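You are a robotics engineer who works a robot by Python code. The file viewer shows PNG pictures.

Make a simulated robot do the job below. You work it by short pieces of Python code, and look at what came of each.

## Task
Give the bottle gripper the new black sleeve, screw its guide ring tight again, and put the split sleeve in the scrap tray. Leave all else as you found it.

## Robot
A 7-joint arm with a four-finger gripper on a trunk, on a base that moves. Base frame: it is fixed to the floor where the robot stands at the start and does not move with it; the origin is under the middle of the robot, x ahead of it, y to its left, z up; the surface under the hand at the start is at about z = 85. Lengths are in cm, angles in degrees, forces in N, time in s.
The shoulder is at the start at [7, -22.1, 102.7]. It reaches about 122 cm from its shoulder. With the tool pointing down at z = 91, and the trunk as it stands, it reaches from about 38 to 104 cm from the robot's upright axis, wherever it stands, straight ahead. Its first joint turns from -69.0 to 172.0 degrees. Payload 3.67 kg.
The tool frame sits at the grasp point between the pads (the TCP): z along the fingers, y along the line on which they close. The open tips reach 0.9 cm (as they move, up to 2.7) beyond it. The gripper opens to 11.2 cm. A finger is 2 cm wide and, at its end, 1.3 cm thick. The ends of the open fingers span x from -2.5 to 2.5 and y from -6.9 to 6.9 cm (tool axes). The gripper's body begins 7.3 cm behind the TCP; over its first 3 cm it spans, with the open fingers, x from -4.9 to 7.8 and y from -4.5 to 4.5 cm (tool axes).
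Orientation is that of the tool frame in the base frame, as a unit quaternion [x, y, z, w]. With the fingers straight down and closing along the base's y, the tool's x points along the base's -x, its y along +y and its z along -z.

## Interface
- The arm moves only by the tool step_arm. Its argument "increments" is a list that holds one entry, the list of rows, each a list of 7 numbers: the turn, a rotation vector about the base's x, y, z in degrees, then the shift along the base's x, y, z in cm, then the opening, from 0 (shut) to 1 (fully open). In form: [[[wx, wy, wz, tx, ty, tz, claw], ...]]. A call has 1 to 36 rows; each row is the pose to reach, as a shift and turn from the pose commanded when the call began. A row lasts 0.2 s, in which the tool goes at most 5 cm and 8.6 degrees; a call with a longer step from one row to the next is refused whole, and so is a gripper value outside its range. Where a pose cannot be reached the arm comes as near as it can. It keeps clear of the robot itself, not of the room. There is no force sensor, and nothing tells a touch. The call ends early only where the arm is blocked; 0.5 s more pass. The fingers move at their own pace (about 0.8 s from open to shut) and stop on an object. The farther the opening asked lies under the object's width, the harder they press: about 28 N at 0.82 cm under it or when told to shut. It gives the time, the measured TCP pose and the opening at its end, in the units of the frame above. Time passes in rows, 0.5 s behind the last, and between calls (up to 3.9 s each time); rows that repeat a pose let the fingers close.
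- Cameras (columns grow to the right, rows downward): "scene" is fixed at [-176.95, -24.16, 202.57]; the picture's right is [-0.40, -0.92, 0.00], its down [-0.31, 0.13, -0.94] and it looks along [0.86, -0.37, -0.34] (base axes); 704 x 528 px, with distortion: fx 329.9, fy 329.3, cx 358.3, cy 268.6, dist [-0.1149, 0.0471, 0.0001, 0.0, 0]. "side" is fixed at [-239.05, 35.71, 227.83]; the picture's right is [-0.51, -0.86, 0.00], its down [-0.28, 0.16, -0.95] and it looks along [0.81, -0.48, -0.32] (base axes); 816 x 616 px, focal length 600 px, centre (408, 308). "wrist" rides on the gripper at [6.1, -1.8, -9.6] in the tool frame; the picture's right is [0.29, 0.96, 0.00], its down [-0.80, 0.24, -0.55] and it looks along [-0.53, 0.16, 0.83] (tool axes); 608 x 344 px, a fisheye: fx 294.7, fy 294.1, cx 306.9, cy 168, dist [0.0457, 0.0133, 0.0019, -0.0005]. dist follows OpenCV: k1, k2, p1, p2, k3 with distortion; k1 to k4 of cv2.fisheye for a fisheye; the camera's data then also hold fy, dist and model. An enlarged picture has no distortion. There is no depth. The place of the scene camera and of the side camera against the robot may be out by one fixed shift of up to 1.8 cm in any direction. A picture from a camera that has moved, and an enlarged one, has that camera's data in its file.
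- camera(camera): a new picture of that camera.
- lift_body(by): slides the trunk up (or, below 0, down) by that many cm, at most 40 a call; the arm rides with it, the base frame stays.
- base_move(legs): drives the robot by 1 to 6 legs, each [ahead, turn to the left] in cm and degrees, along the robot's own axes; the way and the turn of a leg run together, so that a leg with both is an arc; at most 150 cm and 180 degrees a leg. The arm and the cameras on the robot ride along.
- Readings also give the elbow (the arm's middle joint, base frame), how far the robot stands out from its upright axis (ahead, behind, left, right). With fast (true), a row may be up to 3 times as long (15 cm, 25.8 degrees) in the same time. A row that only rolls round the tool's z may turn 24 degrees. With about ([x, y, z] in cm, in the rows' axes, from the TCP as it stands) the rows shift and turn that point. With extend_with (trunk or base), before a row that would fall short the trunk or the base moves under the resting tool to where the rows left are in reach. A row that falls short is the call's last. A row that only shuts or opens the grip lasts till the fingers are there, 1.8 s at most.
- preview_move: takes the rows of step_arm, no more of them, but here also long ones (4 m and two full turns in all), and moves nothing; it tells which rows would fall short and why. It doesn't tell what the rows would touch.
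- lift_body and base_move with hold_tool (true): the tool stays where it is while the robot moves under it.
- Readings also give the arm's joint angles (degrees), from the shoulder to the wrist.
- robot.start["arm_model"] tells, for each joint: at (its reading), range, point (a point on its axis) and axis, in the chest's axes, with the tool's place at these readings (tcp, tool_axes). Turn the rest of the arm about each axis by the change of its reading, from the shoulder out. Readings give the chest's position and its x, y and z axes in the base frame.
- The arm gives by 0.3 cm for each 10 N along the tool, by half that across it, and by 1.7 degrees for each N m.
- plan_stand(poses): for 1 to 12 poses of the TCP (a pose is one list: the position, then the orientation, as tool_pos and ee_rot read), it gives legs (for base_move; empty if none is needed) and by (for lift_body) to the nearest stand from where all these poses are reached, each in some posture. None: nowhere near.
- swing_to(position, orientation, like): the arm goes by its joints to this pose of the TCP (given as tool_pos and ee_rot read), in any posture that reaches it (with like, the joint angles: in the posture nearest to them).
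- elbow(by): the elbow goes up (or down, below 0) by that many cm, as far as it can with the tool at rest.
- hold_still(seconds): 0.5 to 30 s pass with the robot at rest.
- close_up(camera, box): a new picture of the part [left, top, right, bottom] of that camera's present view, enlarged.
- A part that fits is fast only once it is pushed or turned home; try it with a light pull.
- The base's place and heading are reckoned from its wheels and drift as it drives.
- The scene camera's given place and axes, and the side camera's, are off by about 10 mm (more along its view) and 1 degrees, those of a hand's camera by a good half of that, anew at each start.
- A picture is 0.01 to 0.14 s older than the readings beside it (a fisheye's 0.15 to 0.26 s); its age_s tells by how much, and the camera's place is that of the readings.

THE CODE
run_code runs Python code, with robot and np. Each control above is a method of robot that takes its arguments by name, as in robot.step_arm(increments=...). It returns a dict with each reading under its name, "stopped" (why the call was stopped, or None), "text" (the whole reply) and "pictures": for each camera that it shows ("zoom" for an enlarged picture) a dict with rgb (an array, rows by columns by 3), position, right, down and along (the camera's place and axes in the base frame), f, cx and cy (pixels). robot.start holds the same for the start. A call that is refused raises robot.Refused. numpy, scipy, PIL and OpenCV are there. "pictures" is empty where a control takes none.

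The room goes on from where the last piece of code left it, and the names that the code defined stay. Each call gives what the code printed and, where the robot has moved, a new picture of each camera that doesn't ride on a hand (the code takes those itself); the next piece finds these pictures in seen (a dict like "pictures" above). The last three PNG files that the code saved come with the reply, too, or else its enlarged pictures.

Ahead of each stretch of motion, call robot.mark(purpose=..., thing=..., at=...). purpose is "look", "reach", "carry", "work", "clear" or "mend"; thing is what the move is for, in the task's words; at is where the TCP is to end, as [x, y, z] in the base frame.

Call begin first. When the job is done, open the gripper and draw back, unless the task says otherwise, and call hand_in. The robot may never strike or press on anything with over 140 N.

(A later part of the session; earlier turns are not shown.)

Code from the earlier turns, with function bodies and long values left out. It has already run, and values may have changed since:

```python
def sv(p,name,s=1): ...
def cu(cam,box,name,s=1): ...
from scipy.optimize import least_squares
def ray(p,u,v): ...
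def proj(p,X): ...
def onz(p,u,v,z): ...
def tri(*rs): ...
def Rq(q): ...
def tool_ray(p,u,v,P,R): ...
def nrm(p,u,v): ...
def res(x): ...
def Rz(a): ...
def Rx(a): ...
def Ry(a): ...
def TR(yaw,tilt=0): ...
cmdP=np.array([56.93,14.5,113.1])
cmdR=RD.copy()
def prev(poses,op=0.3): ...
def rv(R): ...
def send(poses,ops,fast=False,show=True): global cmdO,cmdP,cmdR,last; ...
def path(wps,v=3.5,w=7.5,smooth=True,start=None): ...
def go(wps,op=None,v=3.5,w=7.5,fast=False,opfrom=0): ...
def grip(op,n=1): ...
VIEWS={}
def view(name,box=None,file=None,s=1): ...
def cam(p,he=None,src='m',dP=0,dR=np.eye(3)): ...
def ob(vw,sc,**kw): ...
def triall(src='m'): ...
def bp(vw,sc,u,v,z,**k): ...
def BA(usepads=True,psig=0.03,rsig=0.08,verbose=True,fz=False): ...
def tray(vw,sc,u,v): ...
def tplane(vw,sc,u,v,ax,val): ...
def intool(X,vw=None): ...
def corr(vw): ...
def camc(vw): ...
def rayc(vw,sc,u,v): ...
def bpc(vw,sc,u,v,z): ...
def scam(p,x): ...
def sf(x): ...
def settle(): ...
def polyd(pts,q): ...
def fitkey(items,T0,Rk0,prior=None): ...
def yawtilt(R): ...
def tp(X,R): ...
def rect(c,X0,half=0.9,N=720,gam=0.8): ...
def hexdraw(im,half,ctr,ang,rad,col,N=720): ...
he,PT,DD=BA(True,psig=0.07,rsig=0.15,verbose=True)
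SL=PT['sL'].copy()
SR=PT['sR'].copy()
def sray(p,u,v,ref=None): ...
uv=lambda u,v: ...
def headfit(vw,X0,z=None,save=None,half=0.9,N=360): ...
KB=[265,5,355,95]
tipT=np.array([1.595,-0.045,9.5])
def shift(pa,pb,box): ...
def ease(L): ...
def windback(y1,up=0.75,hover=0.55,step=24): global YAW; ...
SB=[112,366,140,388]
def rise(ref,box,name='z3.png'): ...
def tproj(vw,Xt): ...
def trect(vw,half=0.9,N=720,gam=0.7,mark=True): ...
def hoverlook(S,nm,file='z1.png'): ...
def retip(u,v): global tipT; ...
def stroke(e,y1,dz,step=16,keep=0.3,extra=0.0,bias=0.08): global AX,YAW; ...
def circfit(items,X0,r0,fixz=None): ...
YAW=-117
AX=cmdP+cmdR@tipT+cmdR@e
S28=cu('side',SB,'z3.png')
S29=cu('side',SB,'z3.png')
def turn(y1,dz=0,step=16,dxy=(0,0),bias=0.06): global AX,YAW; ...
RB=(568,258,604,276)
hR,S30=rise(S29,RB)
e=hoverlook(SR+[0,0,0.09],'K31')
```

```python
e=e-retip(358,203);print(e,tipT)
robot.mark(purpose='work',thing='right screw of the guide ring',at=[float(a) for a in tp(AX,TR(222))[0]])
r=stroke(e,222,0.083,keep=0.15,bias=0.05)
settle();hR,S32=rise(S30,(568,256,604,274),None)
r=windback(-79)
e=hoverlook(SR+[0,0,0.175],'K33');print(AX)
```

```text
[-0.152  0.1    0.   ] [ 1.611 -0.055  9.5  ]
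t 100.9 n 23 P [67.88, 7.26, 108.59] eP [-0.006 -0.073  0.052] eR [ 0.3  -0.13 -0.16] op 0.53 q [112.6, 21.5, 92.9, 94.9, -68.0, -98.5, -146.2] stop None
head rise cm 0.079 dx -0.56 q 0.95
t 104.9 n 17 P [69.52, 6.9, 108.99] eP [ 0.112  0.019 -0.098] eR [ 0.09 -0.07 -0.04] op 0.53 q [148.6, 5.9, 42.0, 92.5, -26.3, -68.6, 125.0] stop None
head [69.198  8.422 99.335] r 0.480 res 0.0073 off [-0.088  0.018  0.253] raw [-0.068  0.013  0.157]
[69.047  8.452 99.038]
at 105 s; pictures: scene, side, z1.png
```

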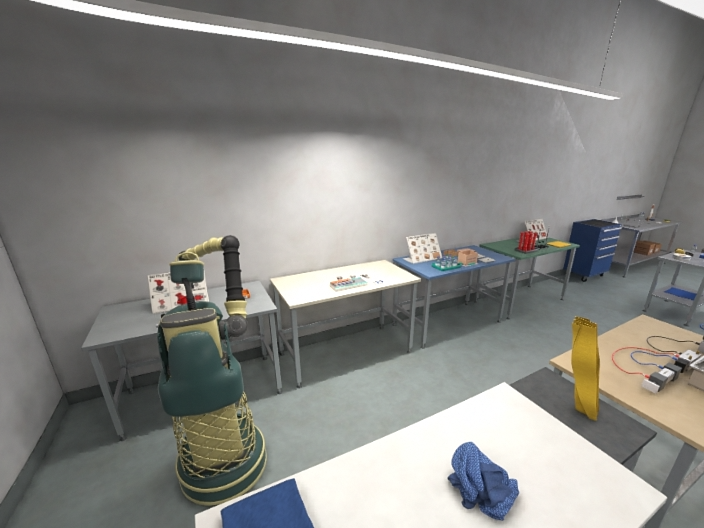

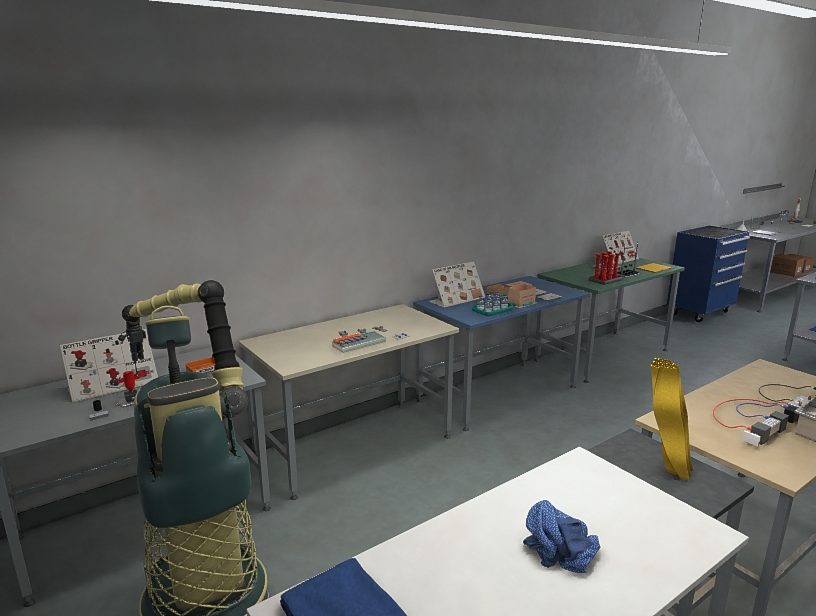

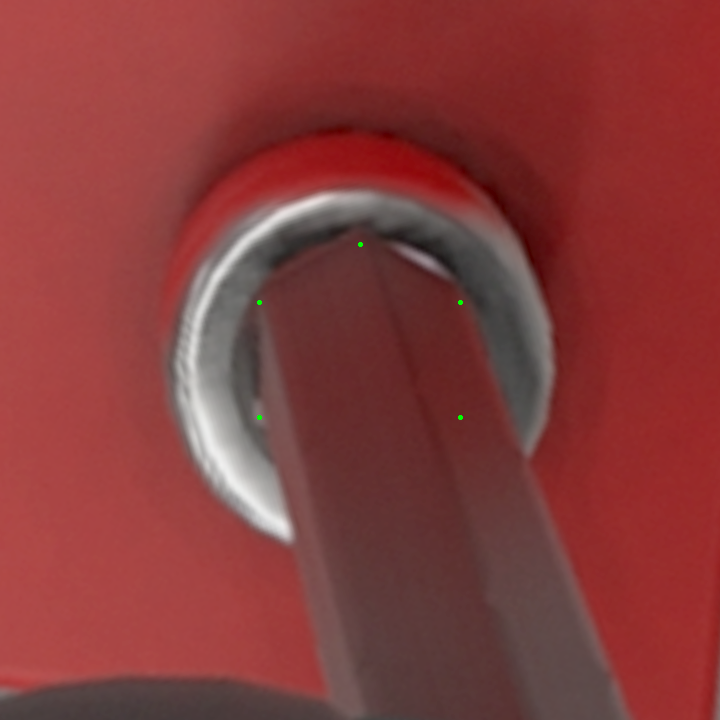

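```python
e=e-retip(360,226);print(e,tipT)
robot.mark(purpose='work',thing='right screw of the guide ring',at=[float(a) for a in tp(AX,TR(222))[0]])
r=stroke(e,222,0.083,keep=0.15,bias=0.03)
settle();hR,S34=rise(S32,(568,254,604,272),None)
r=windback(-79)
e=hoverlook(SR+[0,0,0.26],'K35');print(AX)
```

```text
[-0.134  0.018  0.   ] [ 1.657 -0.055  9.5  ]
t 109.9 n 23 P [67.9, 7.23, 108.64] eP [ 0.043 -0.06   0.019] eR [0.39 0.27 0.2 ] op 0.53 q [112.0, 21.4, 93.6, 94.8, -68.2, -99.2, -146.3] stop None
head rise cm 0.081 dx -0.14 q 0.95
t 113.9 n 17 P [69.54, 6.87, 109.1] eP [ 0.118  0.047 -0.071] eR [ 0.07  0.09 -0.04] op 0.53 q [148.5, 6.1, 42.3, 92.3, -26.5, -68.9, 125.1] stop None
head [69.246  8.521 99.42 ] r 0.479 res 0.0068 off [-0.009  0.097  0.251] raw [0.005 0.092 0.183]
[69.052  8.439 99.121]
at 114 s; pictures: scene, side, z1.png
```

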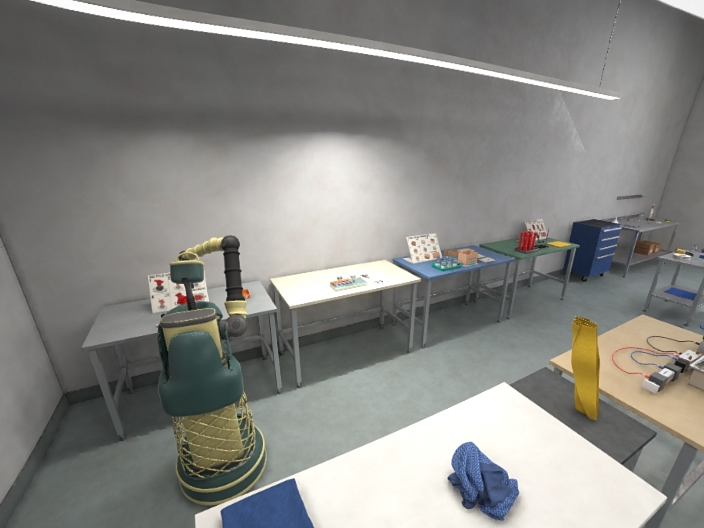

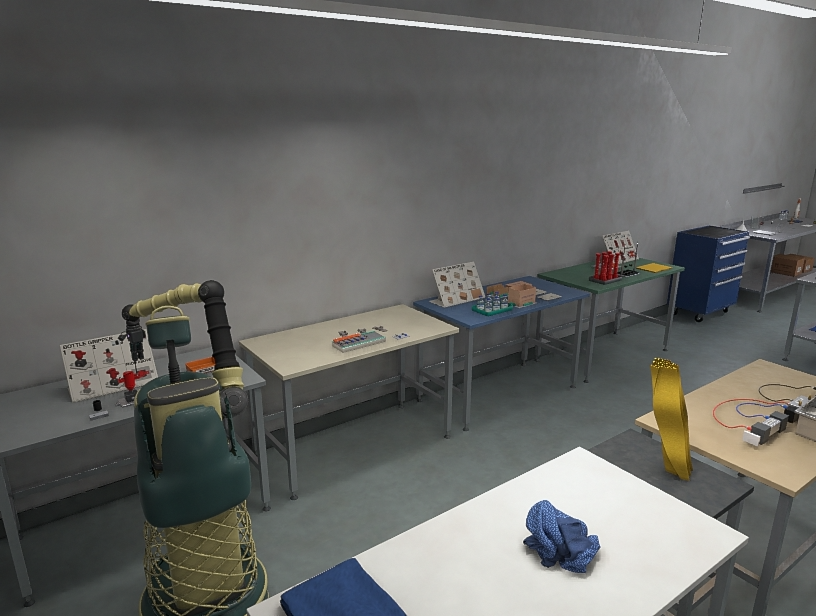

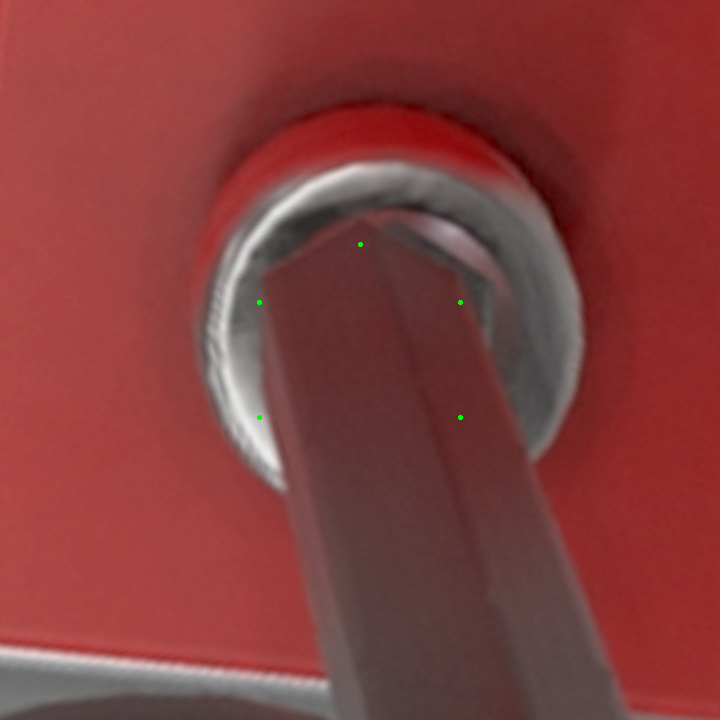

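```python
e=e-retip(361,217);print(e,tipT)
AX[:2]=[69.10,8.475]
robot.mark(purpose='work',thing='right screw of the guide ring',at=[float(a) for a in tp(AX,TR(222))[0]])
r=stroke(e,222,0.083,keep=0.1,bias=0.04)
settle();hR,S36=rise(S34,(568,251,604,269),None)
r=windback(-79)
e=hoverlook(SR+[0,0,0.34],'K37');print(AX)
```

```text
[-0.078  0.094  0.   ] [ 1.725 -0.052  9.5  ]
t 118.9 n 23 P [67.81, 7.11, 108.74] eP [-0.048 -0.169  0.036] eR [0.47 0.06 0.09] op 0.53 q [111.9, 21.4, 93.8, 94.8, -68.4, -99.3, -146.1] stop None
head rise cm 0.091 dx -0.26 q 0.96
t 122.7 n 17 P [69.48, 6.68, 109.19] eP [-0.006 -0.109 -0.064] eR [0.16 0.02 0.12] op 0.53 q [148.3, 6.3, 42.5, 92.4, -26.9, -68.9, 125.3] stop None
head [69.045  8.36  99.5  ] r 0.477 res 0.0070 off [-0.033 -0.05   0.254] raw [-0.021 -0.053  0.195]
[69.105  8.472 99.204]
at 123 s; pictures: scene, side, z1.png
```

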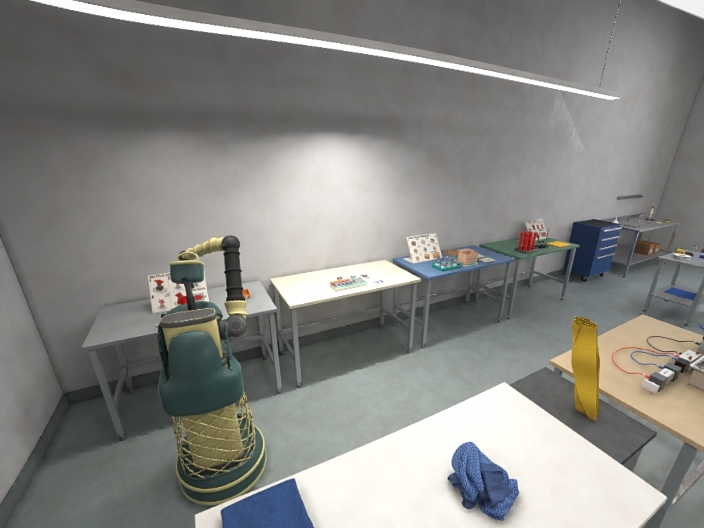

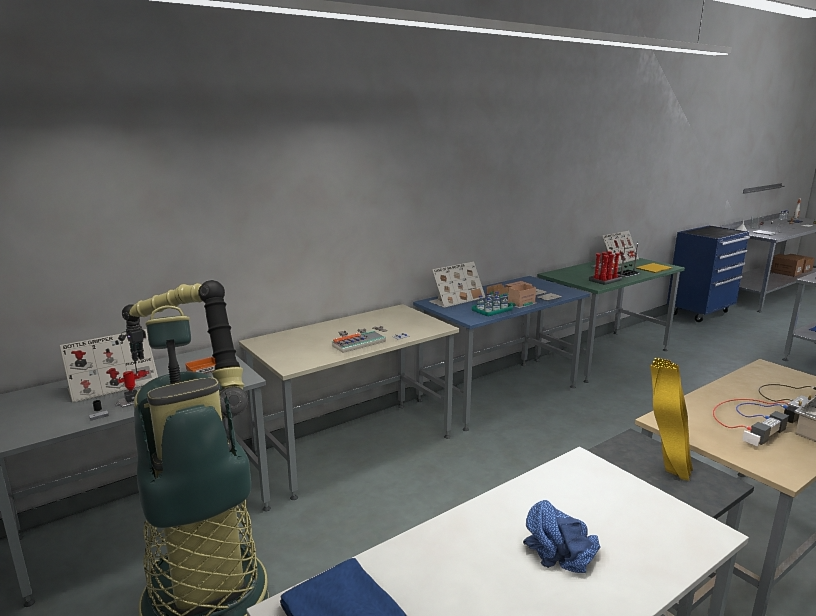

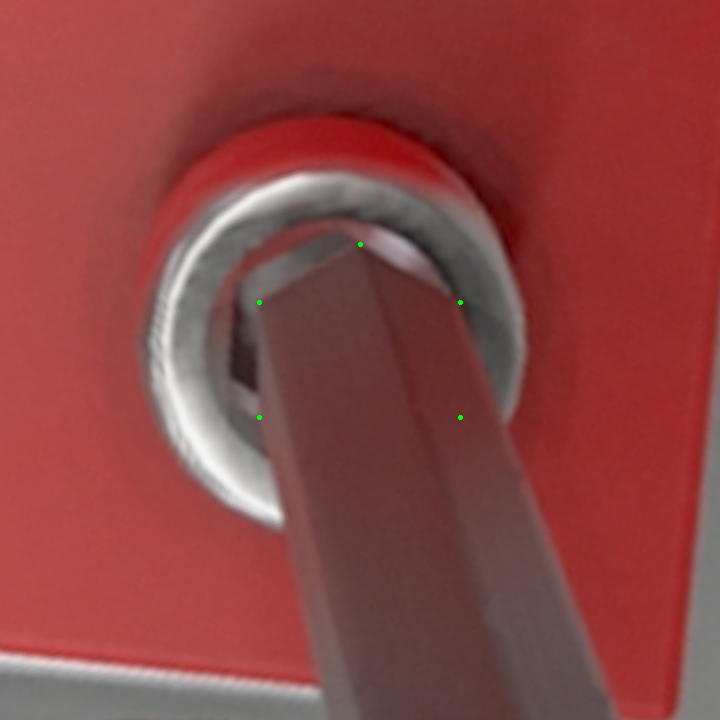

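```python
e=e-retip(361,245);print(e,tipT)
robot.mark(purpose='work',thing='right screw of the guide ring',at=[float(a) for a in tp(AX,TR(236))[0]])
r=stroke(e,236,0.075,keep=0.2,bias=0.04)
settle();hR,S38=rise(S36,(568,248,604,266))
view('K38',KB);trect('K38').save('z2.png')
print(shift(S28,S38,(290,345,385,410)),shift(S28,S38,(350,200,540,290)))
```

```text
[-0.031 -0.052  0.   ] [ 1.724 -0.05   9.5  ]
t 128.1 n 24 P [68.26, 6.87, 108.66] eP [ 0.086 -0.137 -0.119] eR [0.2  0.11 0.21] op 0.53 q [110.6, 21.4, 95.4, 94.4, -69.4, -100.8, -160.3] stop None
head rise cm 0.066 dx 1.15 q 0.96
(np.float32(-0.1385498), np.float32(0.027557373), 0.9978777170181274) (np.float32(-0.0073242188), np.float32(0.029693604), 0.9989652037620544)
at 128 s; pictures: scene, side, z3.png, z2.png
```

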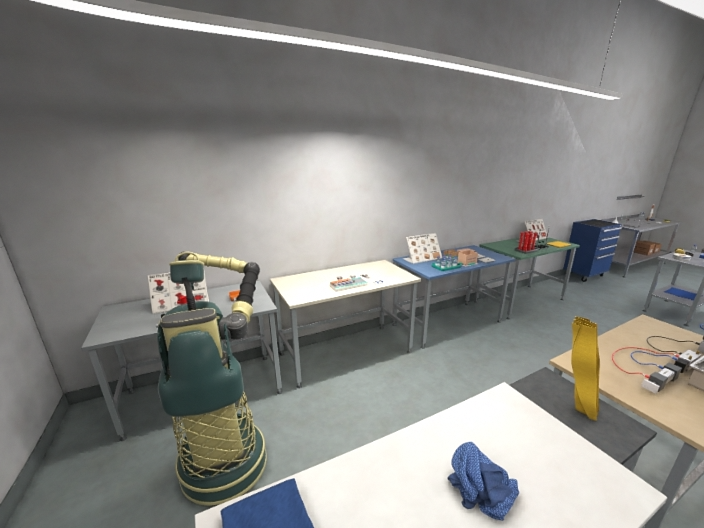

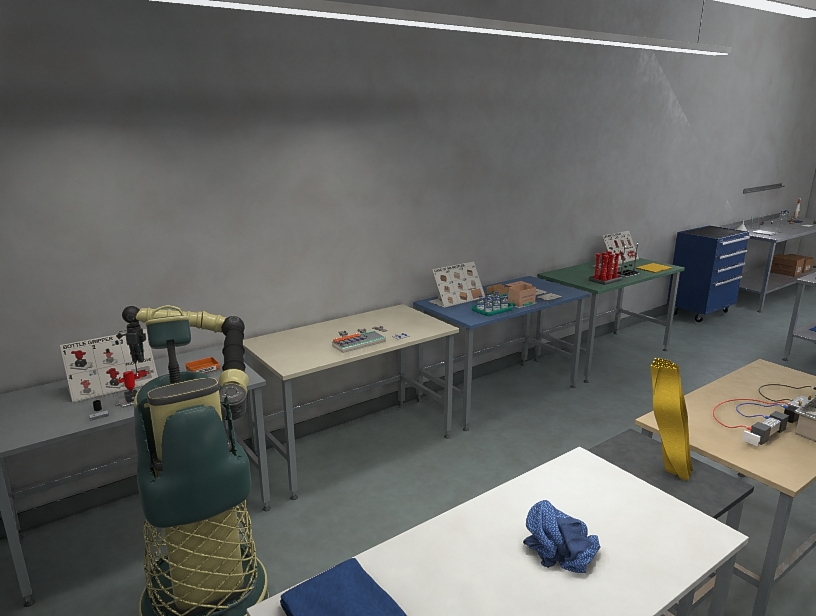

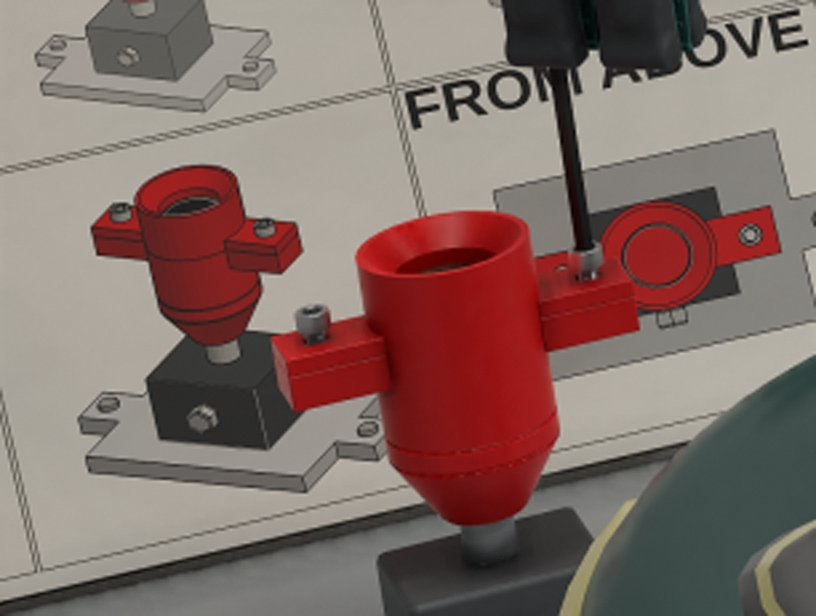

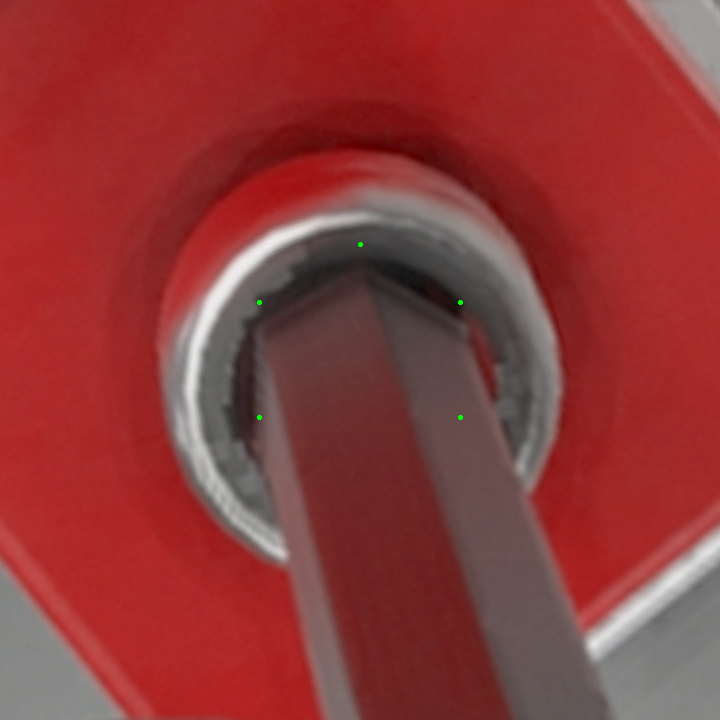

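```python
AXR=AX.copy()
H1=PT['h1'].copy();print(H1)
tipT[0]=1.70
wps=[tp(AX+[0,0,1.0],TR(236))+(1.0,),tp(AX+[-2.0,0,2.8],TR(228)),tp([62.5,12,101.5],TR(205)),tp(H1+[0,-1,6],TR(156)),tp(H1+[0,0,1.0],TR(150))+(2.5,)]
prev([(w[0],w[1]) for w in wps],0)
robot.mark(purpose='carry',thing='hex key',at=[float(a) for a in wps[-1][0]])
r=go(wps,w=8.3)
settle();view('K39',KB);trect('K39').save('z1.png')
S39=cu('side',[88,398,112,422],'z2.png')
```

```text
[59.501 26.606 86.48 ]
every row is in reach
t 131.4 n 14 P [57.92, 27.47, 96.97] eP [-0.084  0.058 -0.01 ] eR [-0.06 -0.22 -0.02] op 0.53 q [116.8, 1.6, 80.7, 95.0, -63.7, -80.3, -61.1] stop None
at 131 s; pictures: scene, side, z1.png, z2.png
```

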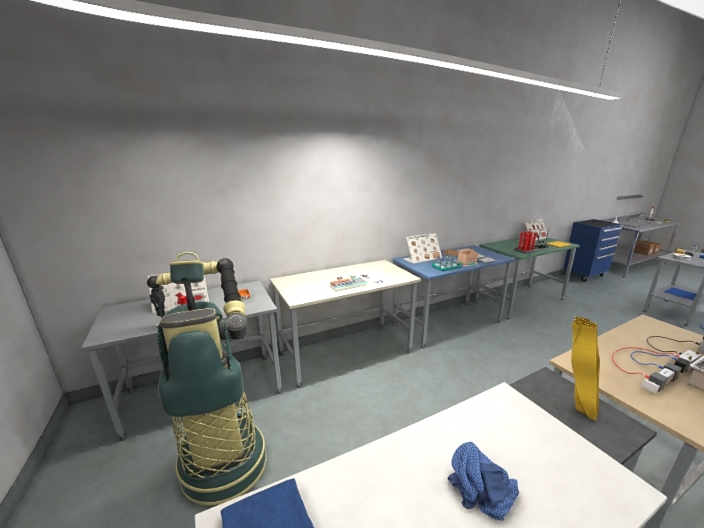

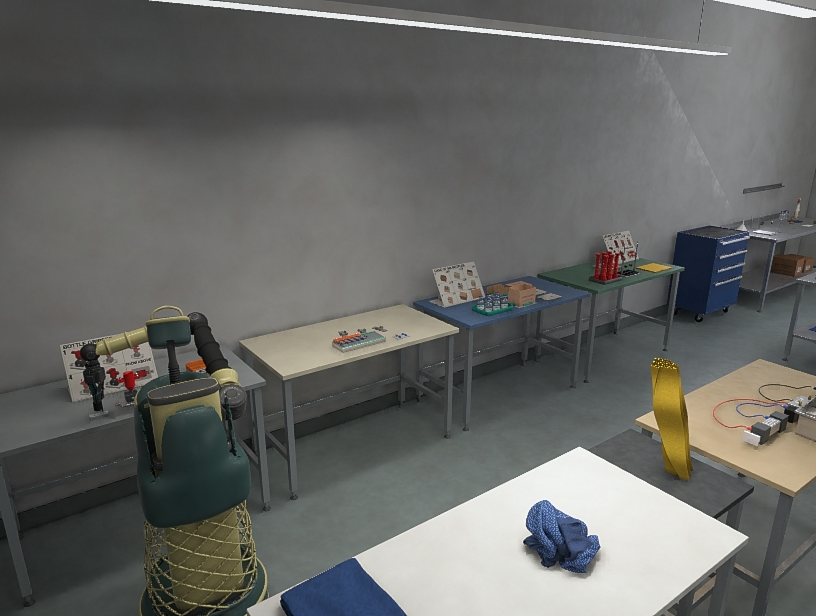

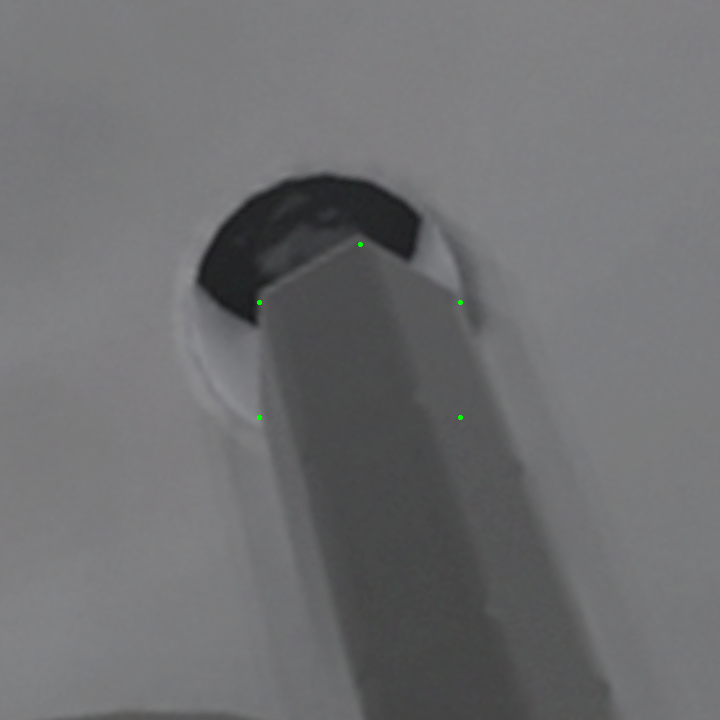

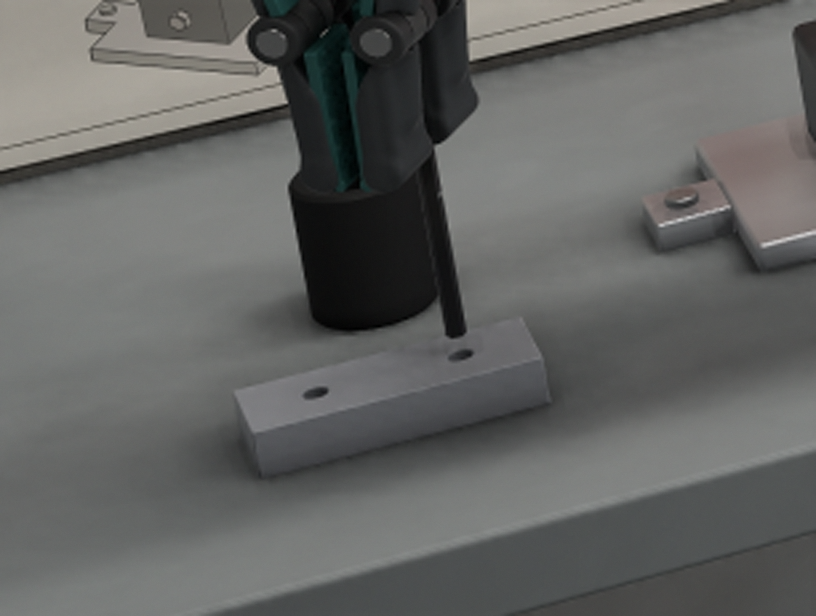

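```python
retip(360,235)
Pa=cmdP+cmdR@np.array([-0.07,-0.04,0])
robot.mark(purpose='carry',thing='hex key',at=[float(a) for a in Pa-[0,0,2.25]])
r=send([(Pa-[0,0,z],cmdR) for z in (.3,.9,1.6,2.25)],[0]*4)
settle();S40=cu('side',[88,398,112,422],'z2.png');view('K40',KB);trect('K40').save('z1.png')
print(shift(S39,S40,(355,90,470,150)))
```

```text
t 132.6 n 4 P [57.87, 27.44, 94.65] eP [-0.093 -0.042 -0.08 ] eR [-0.17 -0.19  0.09] op 0.53 q [115.3, 1.4, 79.8, 95.8, -65.4, -79.1, -60.4] stop None
(np.float32(11.8567505), np.float32(66.00336), 0.9958076477050781)
at 133 s; pictures: scene, side, z2.png, z1.png
```

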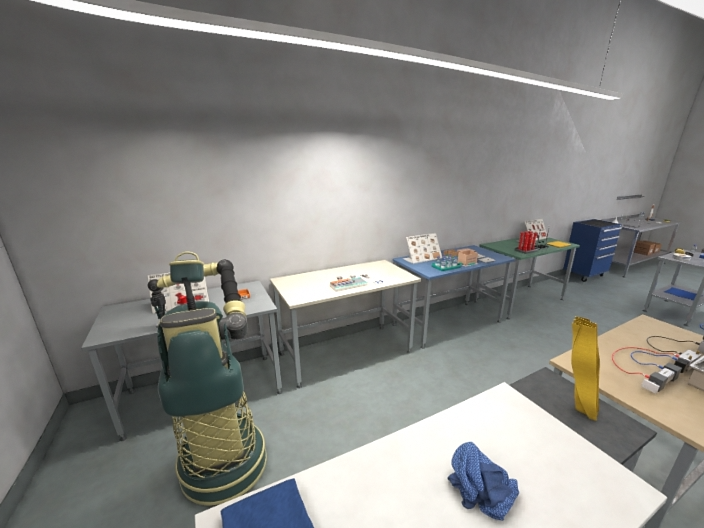

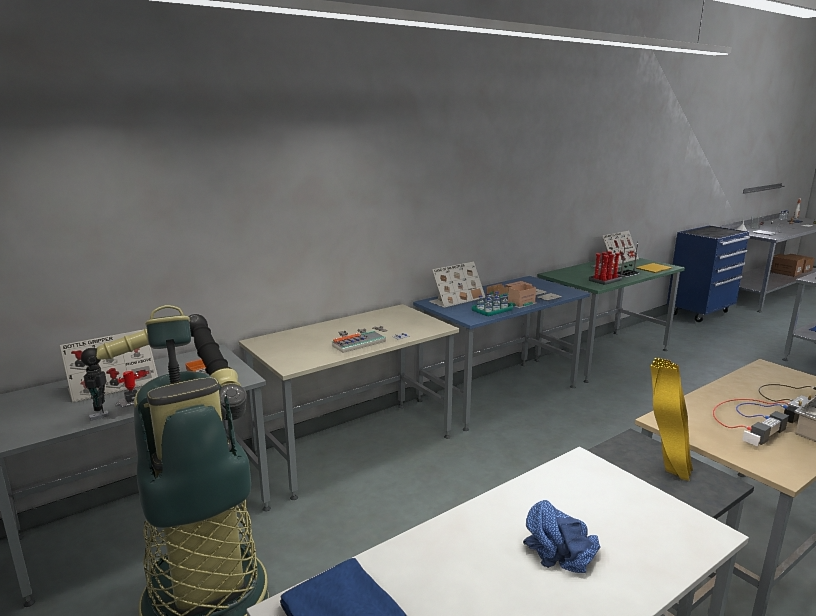

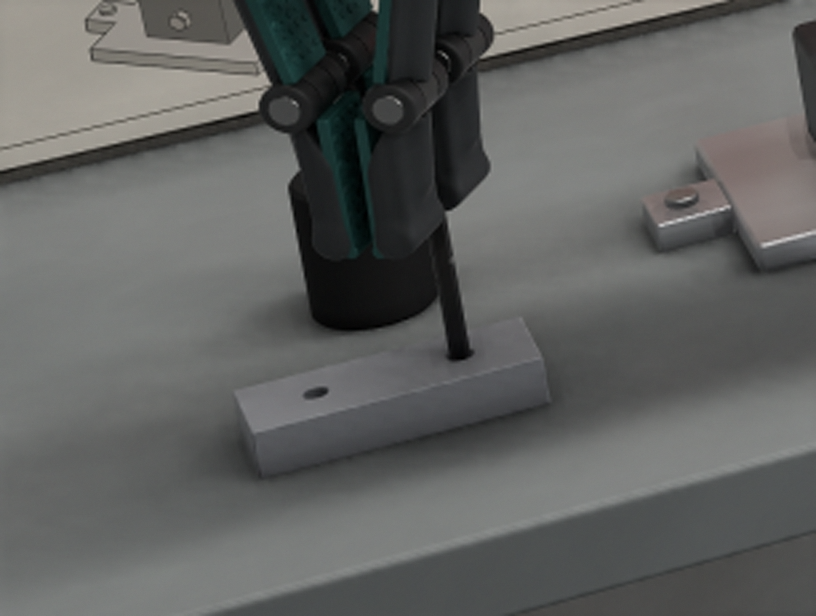

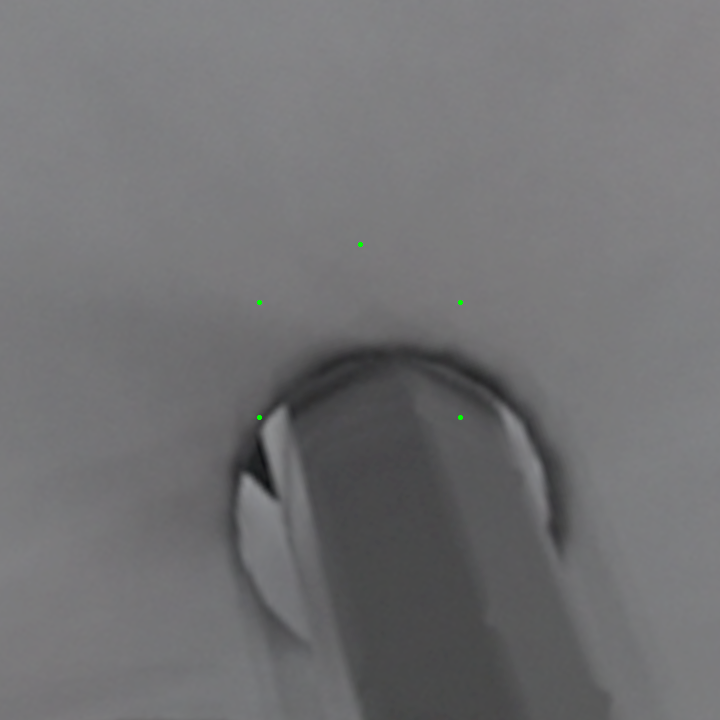

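```python
KEYPARK=(cmdP.copy(),cmdR.copy())
RC=(SL+SR)/2;RC[2]=100.8;FY=np.degrees(np.arctan2(SR[0]-SL[0],SL[1]-SR[1]));print(RC,FY)
RF=TR(90+FY)
robot.mark(purpose='clear',thing='hex key',at=[float(a) for a in cmdP+[0,0,5]])
r=send([(cmdP,cmdR)]*2+[(cmdP+[0,0,1.5],cmdR),(cmdP+[0,0,4.5],cmdR)],[0.15,0.25,0.3,0.3])
Ppre=np.array([RC[0],RC[1],105.0])
robot.mark(purpose='reach',thing='guide ring',at=[float(a) for a in Ppre])
r=go([([62,22,105.5],TR(130)),(Ppre,RF)],op=0.62,w=8.3)
settle();view('W41',None,'w.png',1.5);view('R41',[200,0,420,200],'z1.png',1.5)
S41=cu('side',[80,380,120,422],'z2.png')
```

```text
[ 68.704  12.423 100.8  ] 4.4860265576140534
t 134.3 n 4 P [58.15, 27.35, 99.18] eP [ 0.187 -0.132 -0.05 ] eR [-0.03 -0.11  0.09] op 3.4 q [117.7, 1.9, 82.2, 94.2, -62.8, -82.1, -61.6] stop None
t 136.3 n 8 P [68.79, 12.37, 104.94] eP [ 0.086 -0.053 -0.06 ] eR [0.4  0.1  0.13] op 6.88 q [124.8, 14.4, 72.9, 91.9, -56.2, -82.6, -24.5] stop None
at 136 s; pictures: scene, side, w.png, z1.png, z2.png
```

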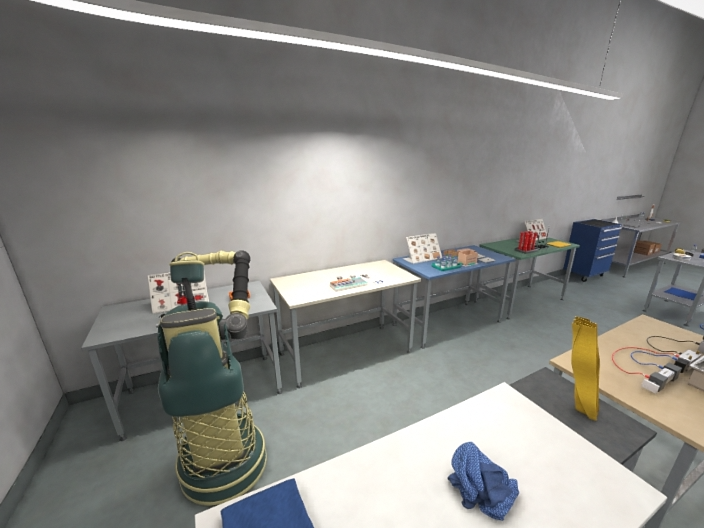

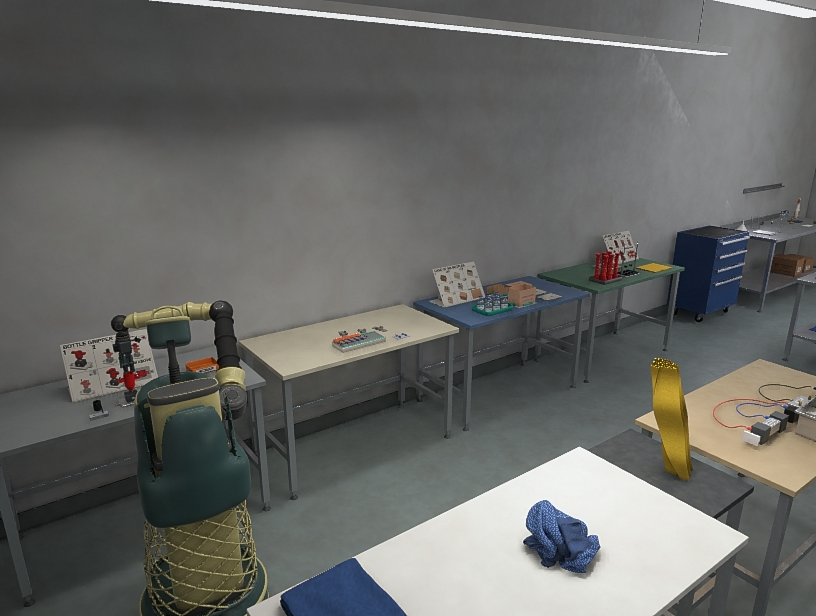

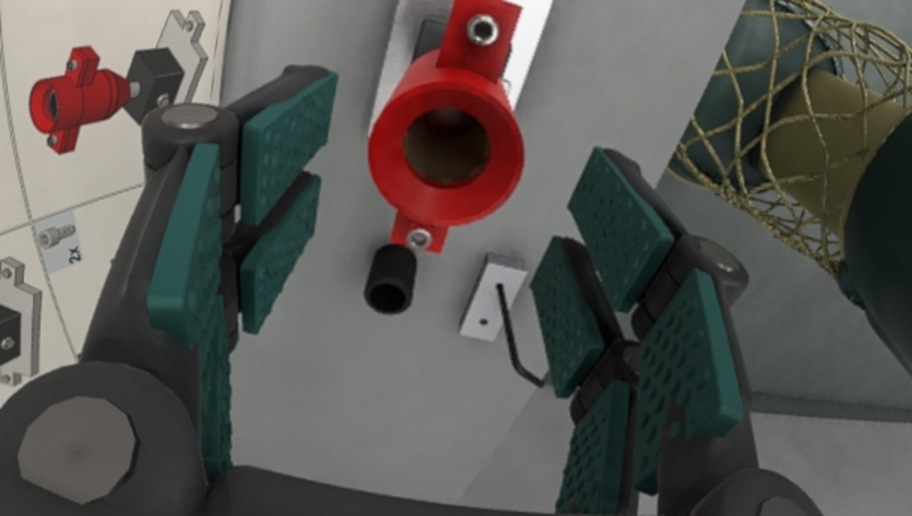

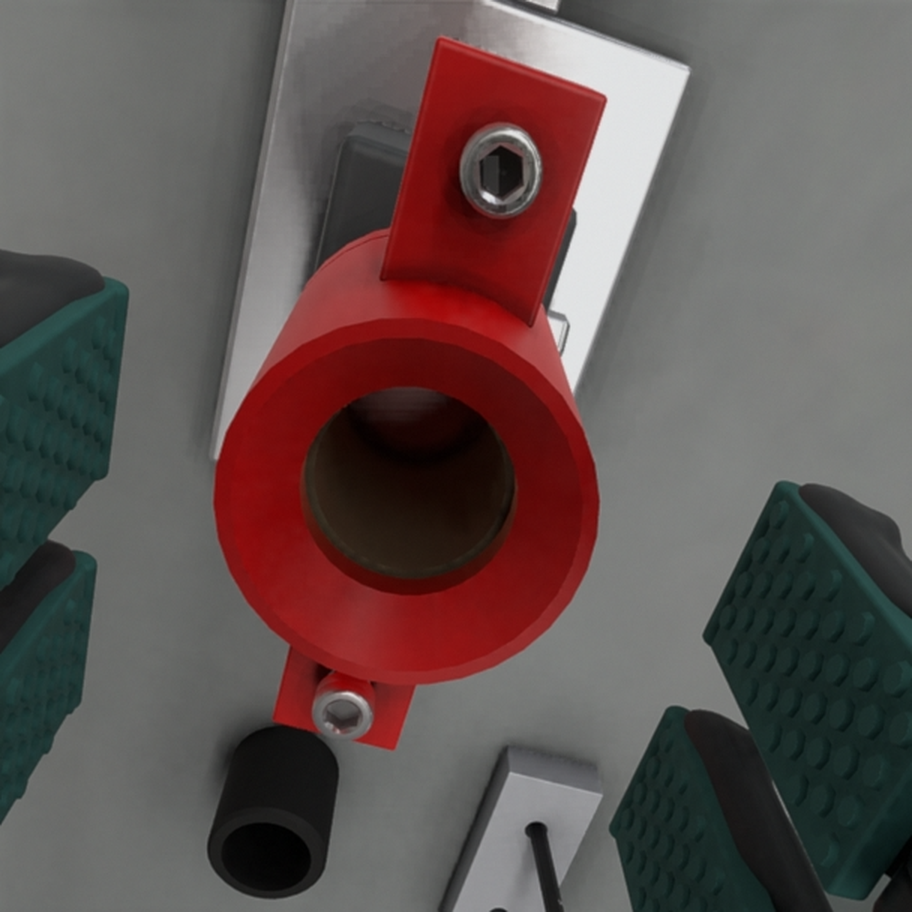

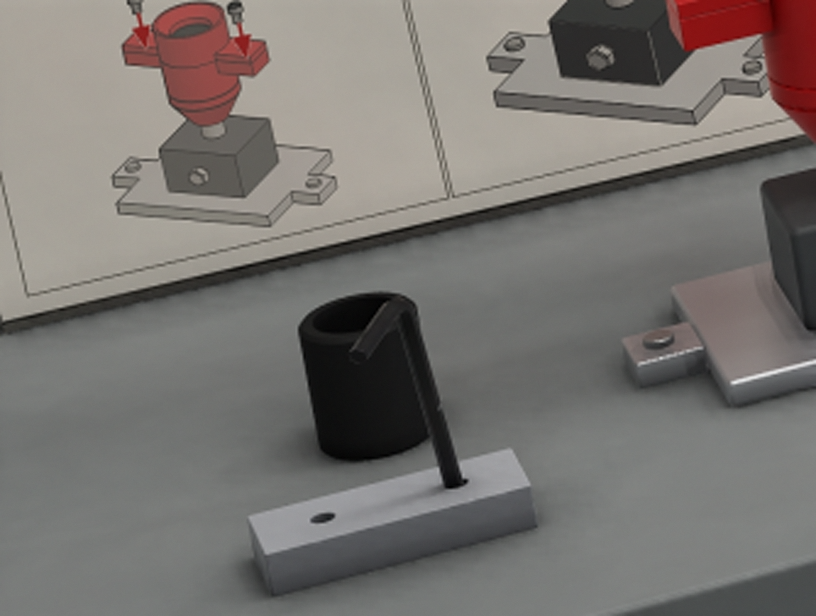

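```python
def circ(vw,sc,pts,z,c=None):
    c=c or cam(VIEWS[vw]);Q=np.array([onz(c,(u+.5)/sc-.5,(v+.5)/sc-.5,z)[:2] for u,v in pts])
    s=least_squares(lambda x:np.linalg.norm(Q-x[:2],axis=1)-x[2],list(Q.mean(0))+[1]);return np.array([s.x[0],s.x[1],z]),s.x[2],s.fun.round(2)
c_=circ('R41',1.5,[(215,490),(410,320),(599,500),(420,683)],100.8);print(c_,intool(c_[0]))
for nm,u,v,z in [('eR1',440,38,98.5),('eR2',606,98,98.5),('eL2',274,721,98.5),('eL1',395,749,98.5),('sR',502,170,99.57),('sL',343,714,99.57)]: print(nm,bp('R41',1.5,u,v,z))
print(circ('R41',1.5,[(208,850),(268,807),(326,855),(270,898)],89.4),PT['slv'])
```

```text
(array([ 68.901,  12.232, 100.8  ]), np.float64(2.459225571983179), array([ 0., -0.,  0., -0.])) [ 0.176 -0.104  4.139]
eR1 [70.353  7.302 98.5  ]
eR2 [68.241  7.146 98.5  ]
eL2 [69.536 17.438 98.5  ]
eL1 [67.402 17.237 98.5  ]
sR [69.21   8.225 99.57 ]
sL [68.605 16.174 99.57 ]
(array([67.952, 28.416, 89.4  ]), np.float64(1.7848703996170543), array([-0.01,  0.02, -0.02,  0.01])) [67.687 28.428 89.434]
at 136 s; pictures: none, as the robot has not moved
```

```python
Pg=cmdP+cmdR@np.array([0.13,-0.09,0]);Pg[2]=100.65
robot.mark(purpose='reach',thing='guide ring',at=[float(a) for a in Pg])
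r=go([(Pg,RF)],v=2,op=0.56)
settle();view('R42',[190,20,430,260],'z1.png',1.5)
S42=cu('side',SB,'z2.png')
```

```text
t 137.5 n 4 P [68.81, 12.32, 100.63] eP [ 0.006  0.02  -0.02 ] eR [-0.25  0.23  0.13] op 6.27 q [123.0, 14.3, 71.0, 93.8, -58.1, -79.8, -23.5] stop None
at 138 s; pictures: scene, side, z1.png, z2.png
```

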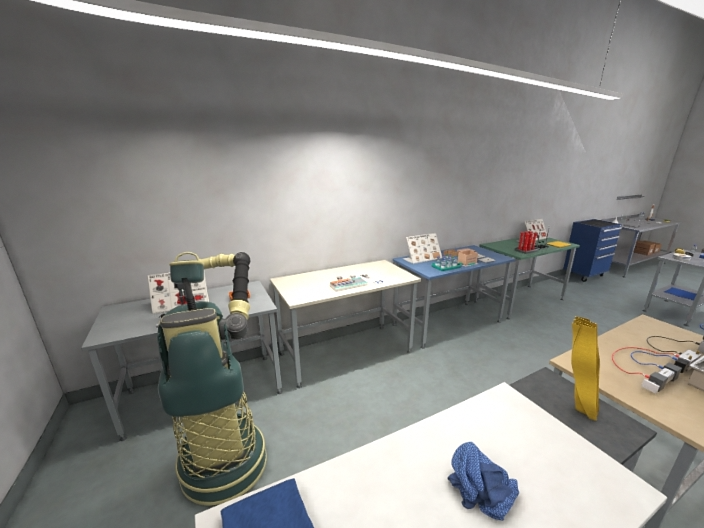

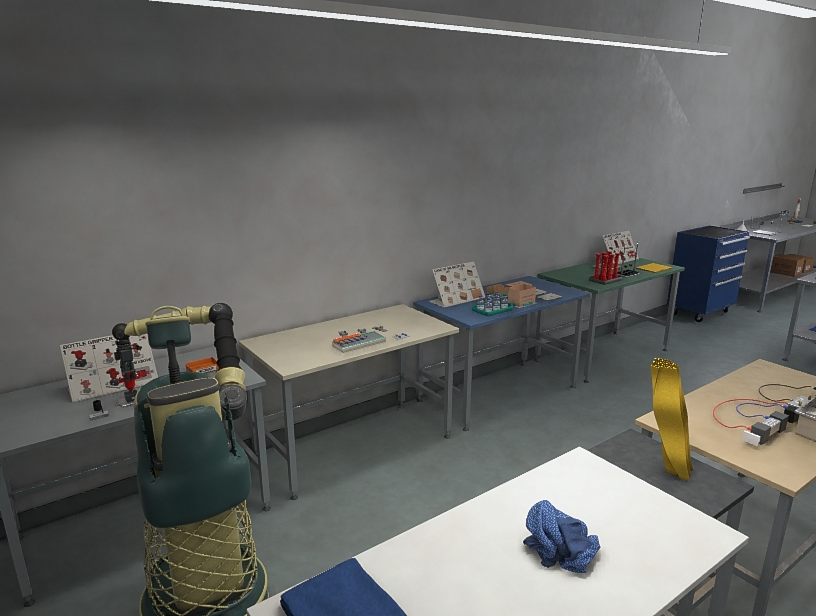

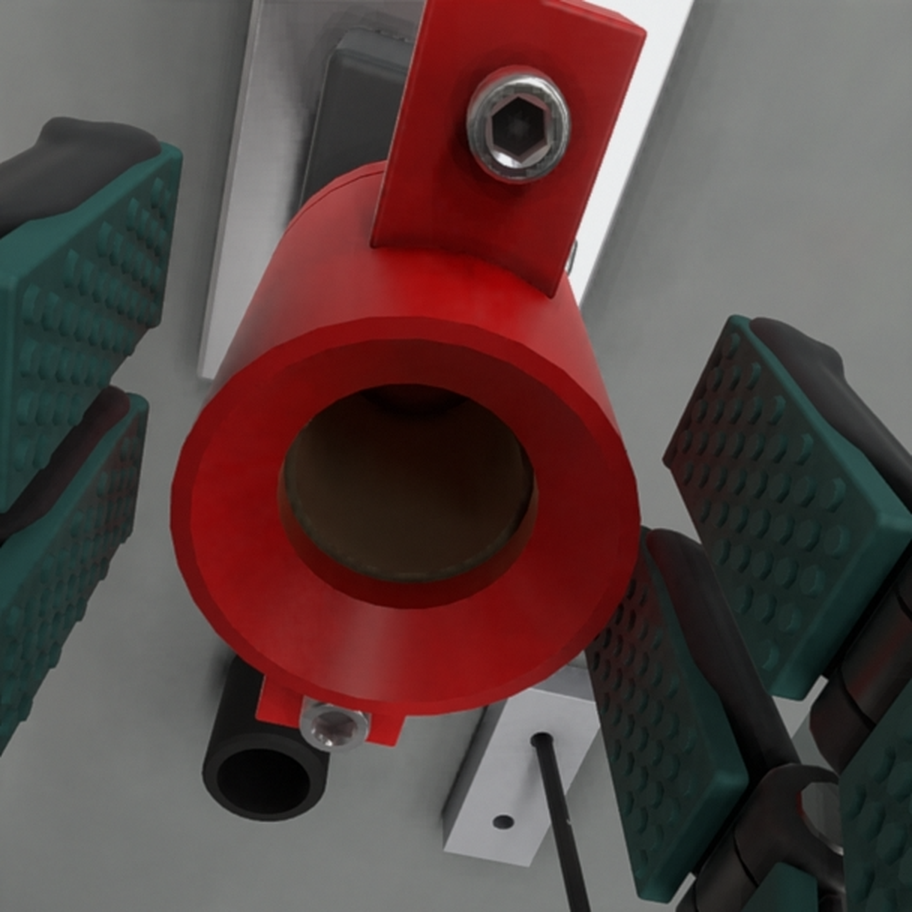

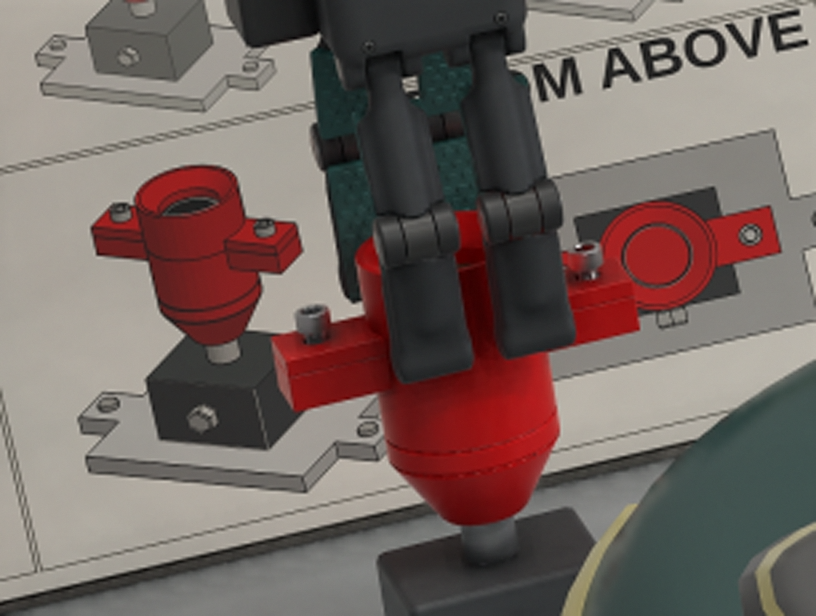

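```python
c_=circ('R42',1.5,[(170,500),(400,316),(640,510),(420,715)],100.8);print(c_,intool(c_[0]))
robot.mark(purpose='reach',thing='guide ring',at=[float(a) for a in cmdP])
r=grip(0.33);RINGPICK=(cmdP.copy(),cmdR.copy())
settle();view('R43',[190,0,430,240],'z1.png',1.2);S43=cu('side',SB,'z3.png')
robot.mark(purpose='carry',thing='guide ring',at=[float(a) for a in cmdP+[0,0,0.9]])
r=send([(cmdP+[0,0,z],cmdR) for z in (.2,.45,.7,.9)],[0.33]*4)
settle();S44=cu('side',SB,'z2.png');view('R44',[190,0,430,240],'z3.png',1.2)
```

```text
(array([ 68.771,  12.309, 100.8  ]), np.float64(2.4087871481649517), array([ 0., -0.,  0., -0.])) [ 0.009  0.041 -0.17 ]
t 138.1 n 1 P [68.79, 12.21, 100.63] eP [-0.014 -0.09  -0.02 ] eR [0.23 0.25 0.13] op 4.79 q [123.0, 14.5, 71.1, 94.0, -58.1, -79.4, -23.5] stop None
t 139.2 n 4 P [68.86, 12.2, 101.56] eP [ 0.056 -0.1    0.01 ] eR [0.32 0.17 0.13] op 4.79 q [123.5, 14.6, 71.3, 93.6, -57.6, -79.9, -23.8] stop None
at 139 s; pictures: scene, side, z1.png, z2.png, z3.png
```

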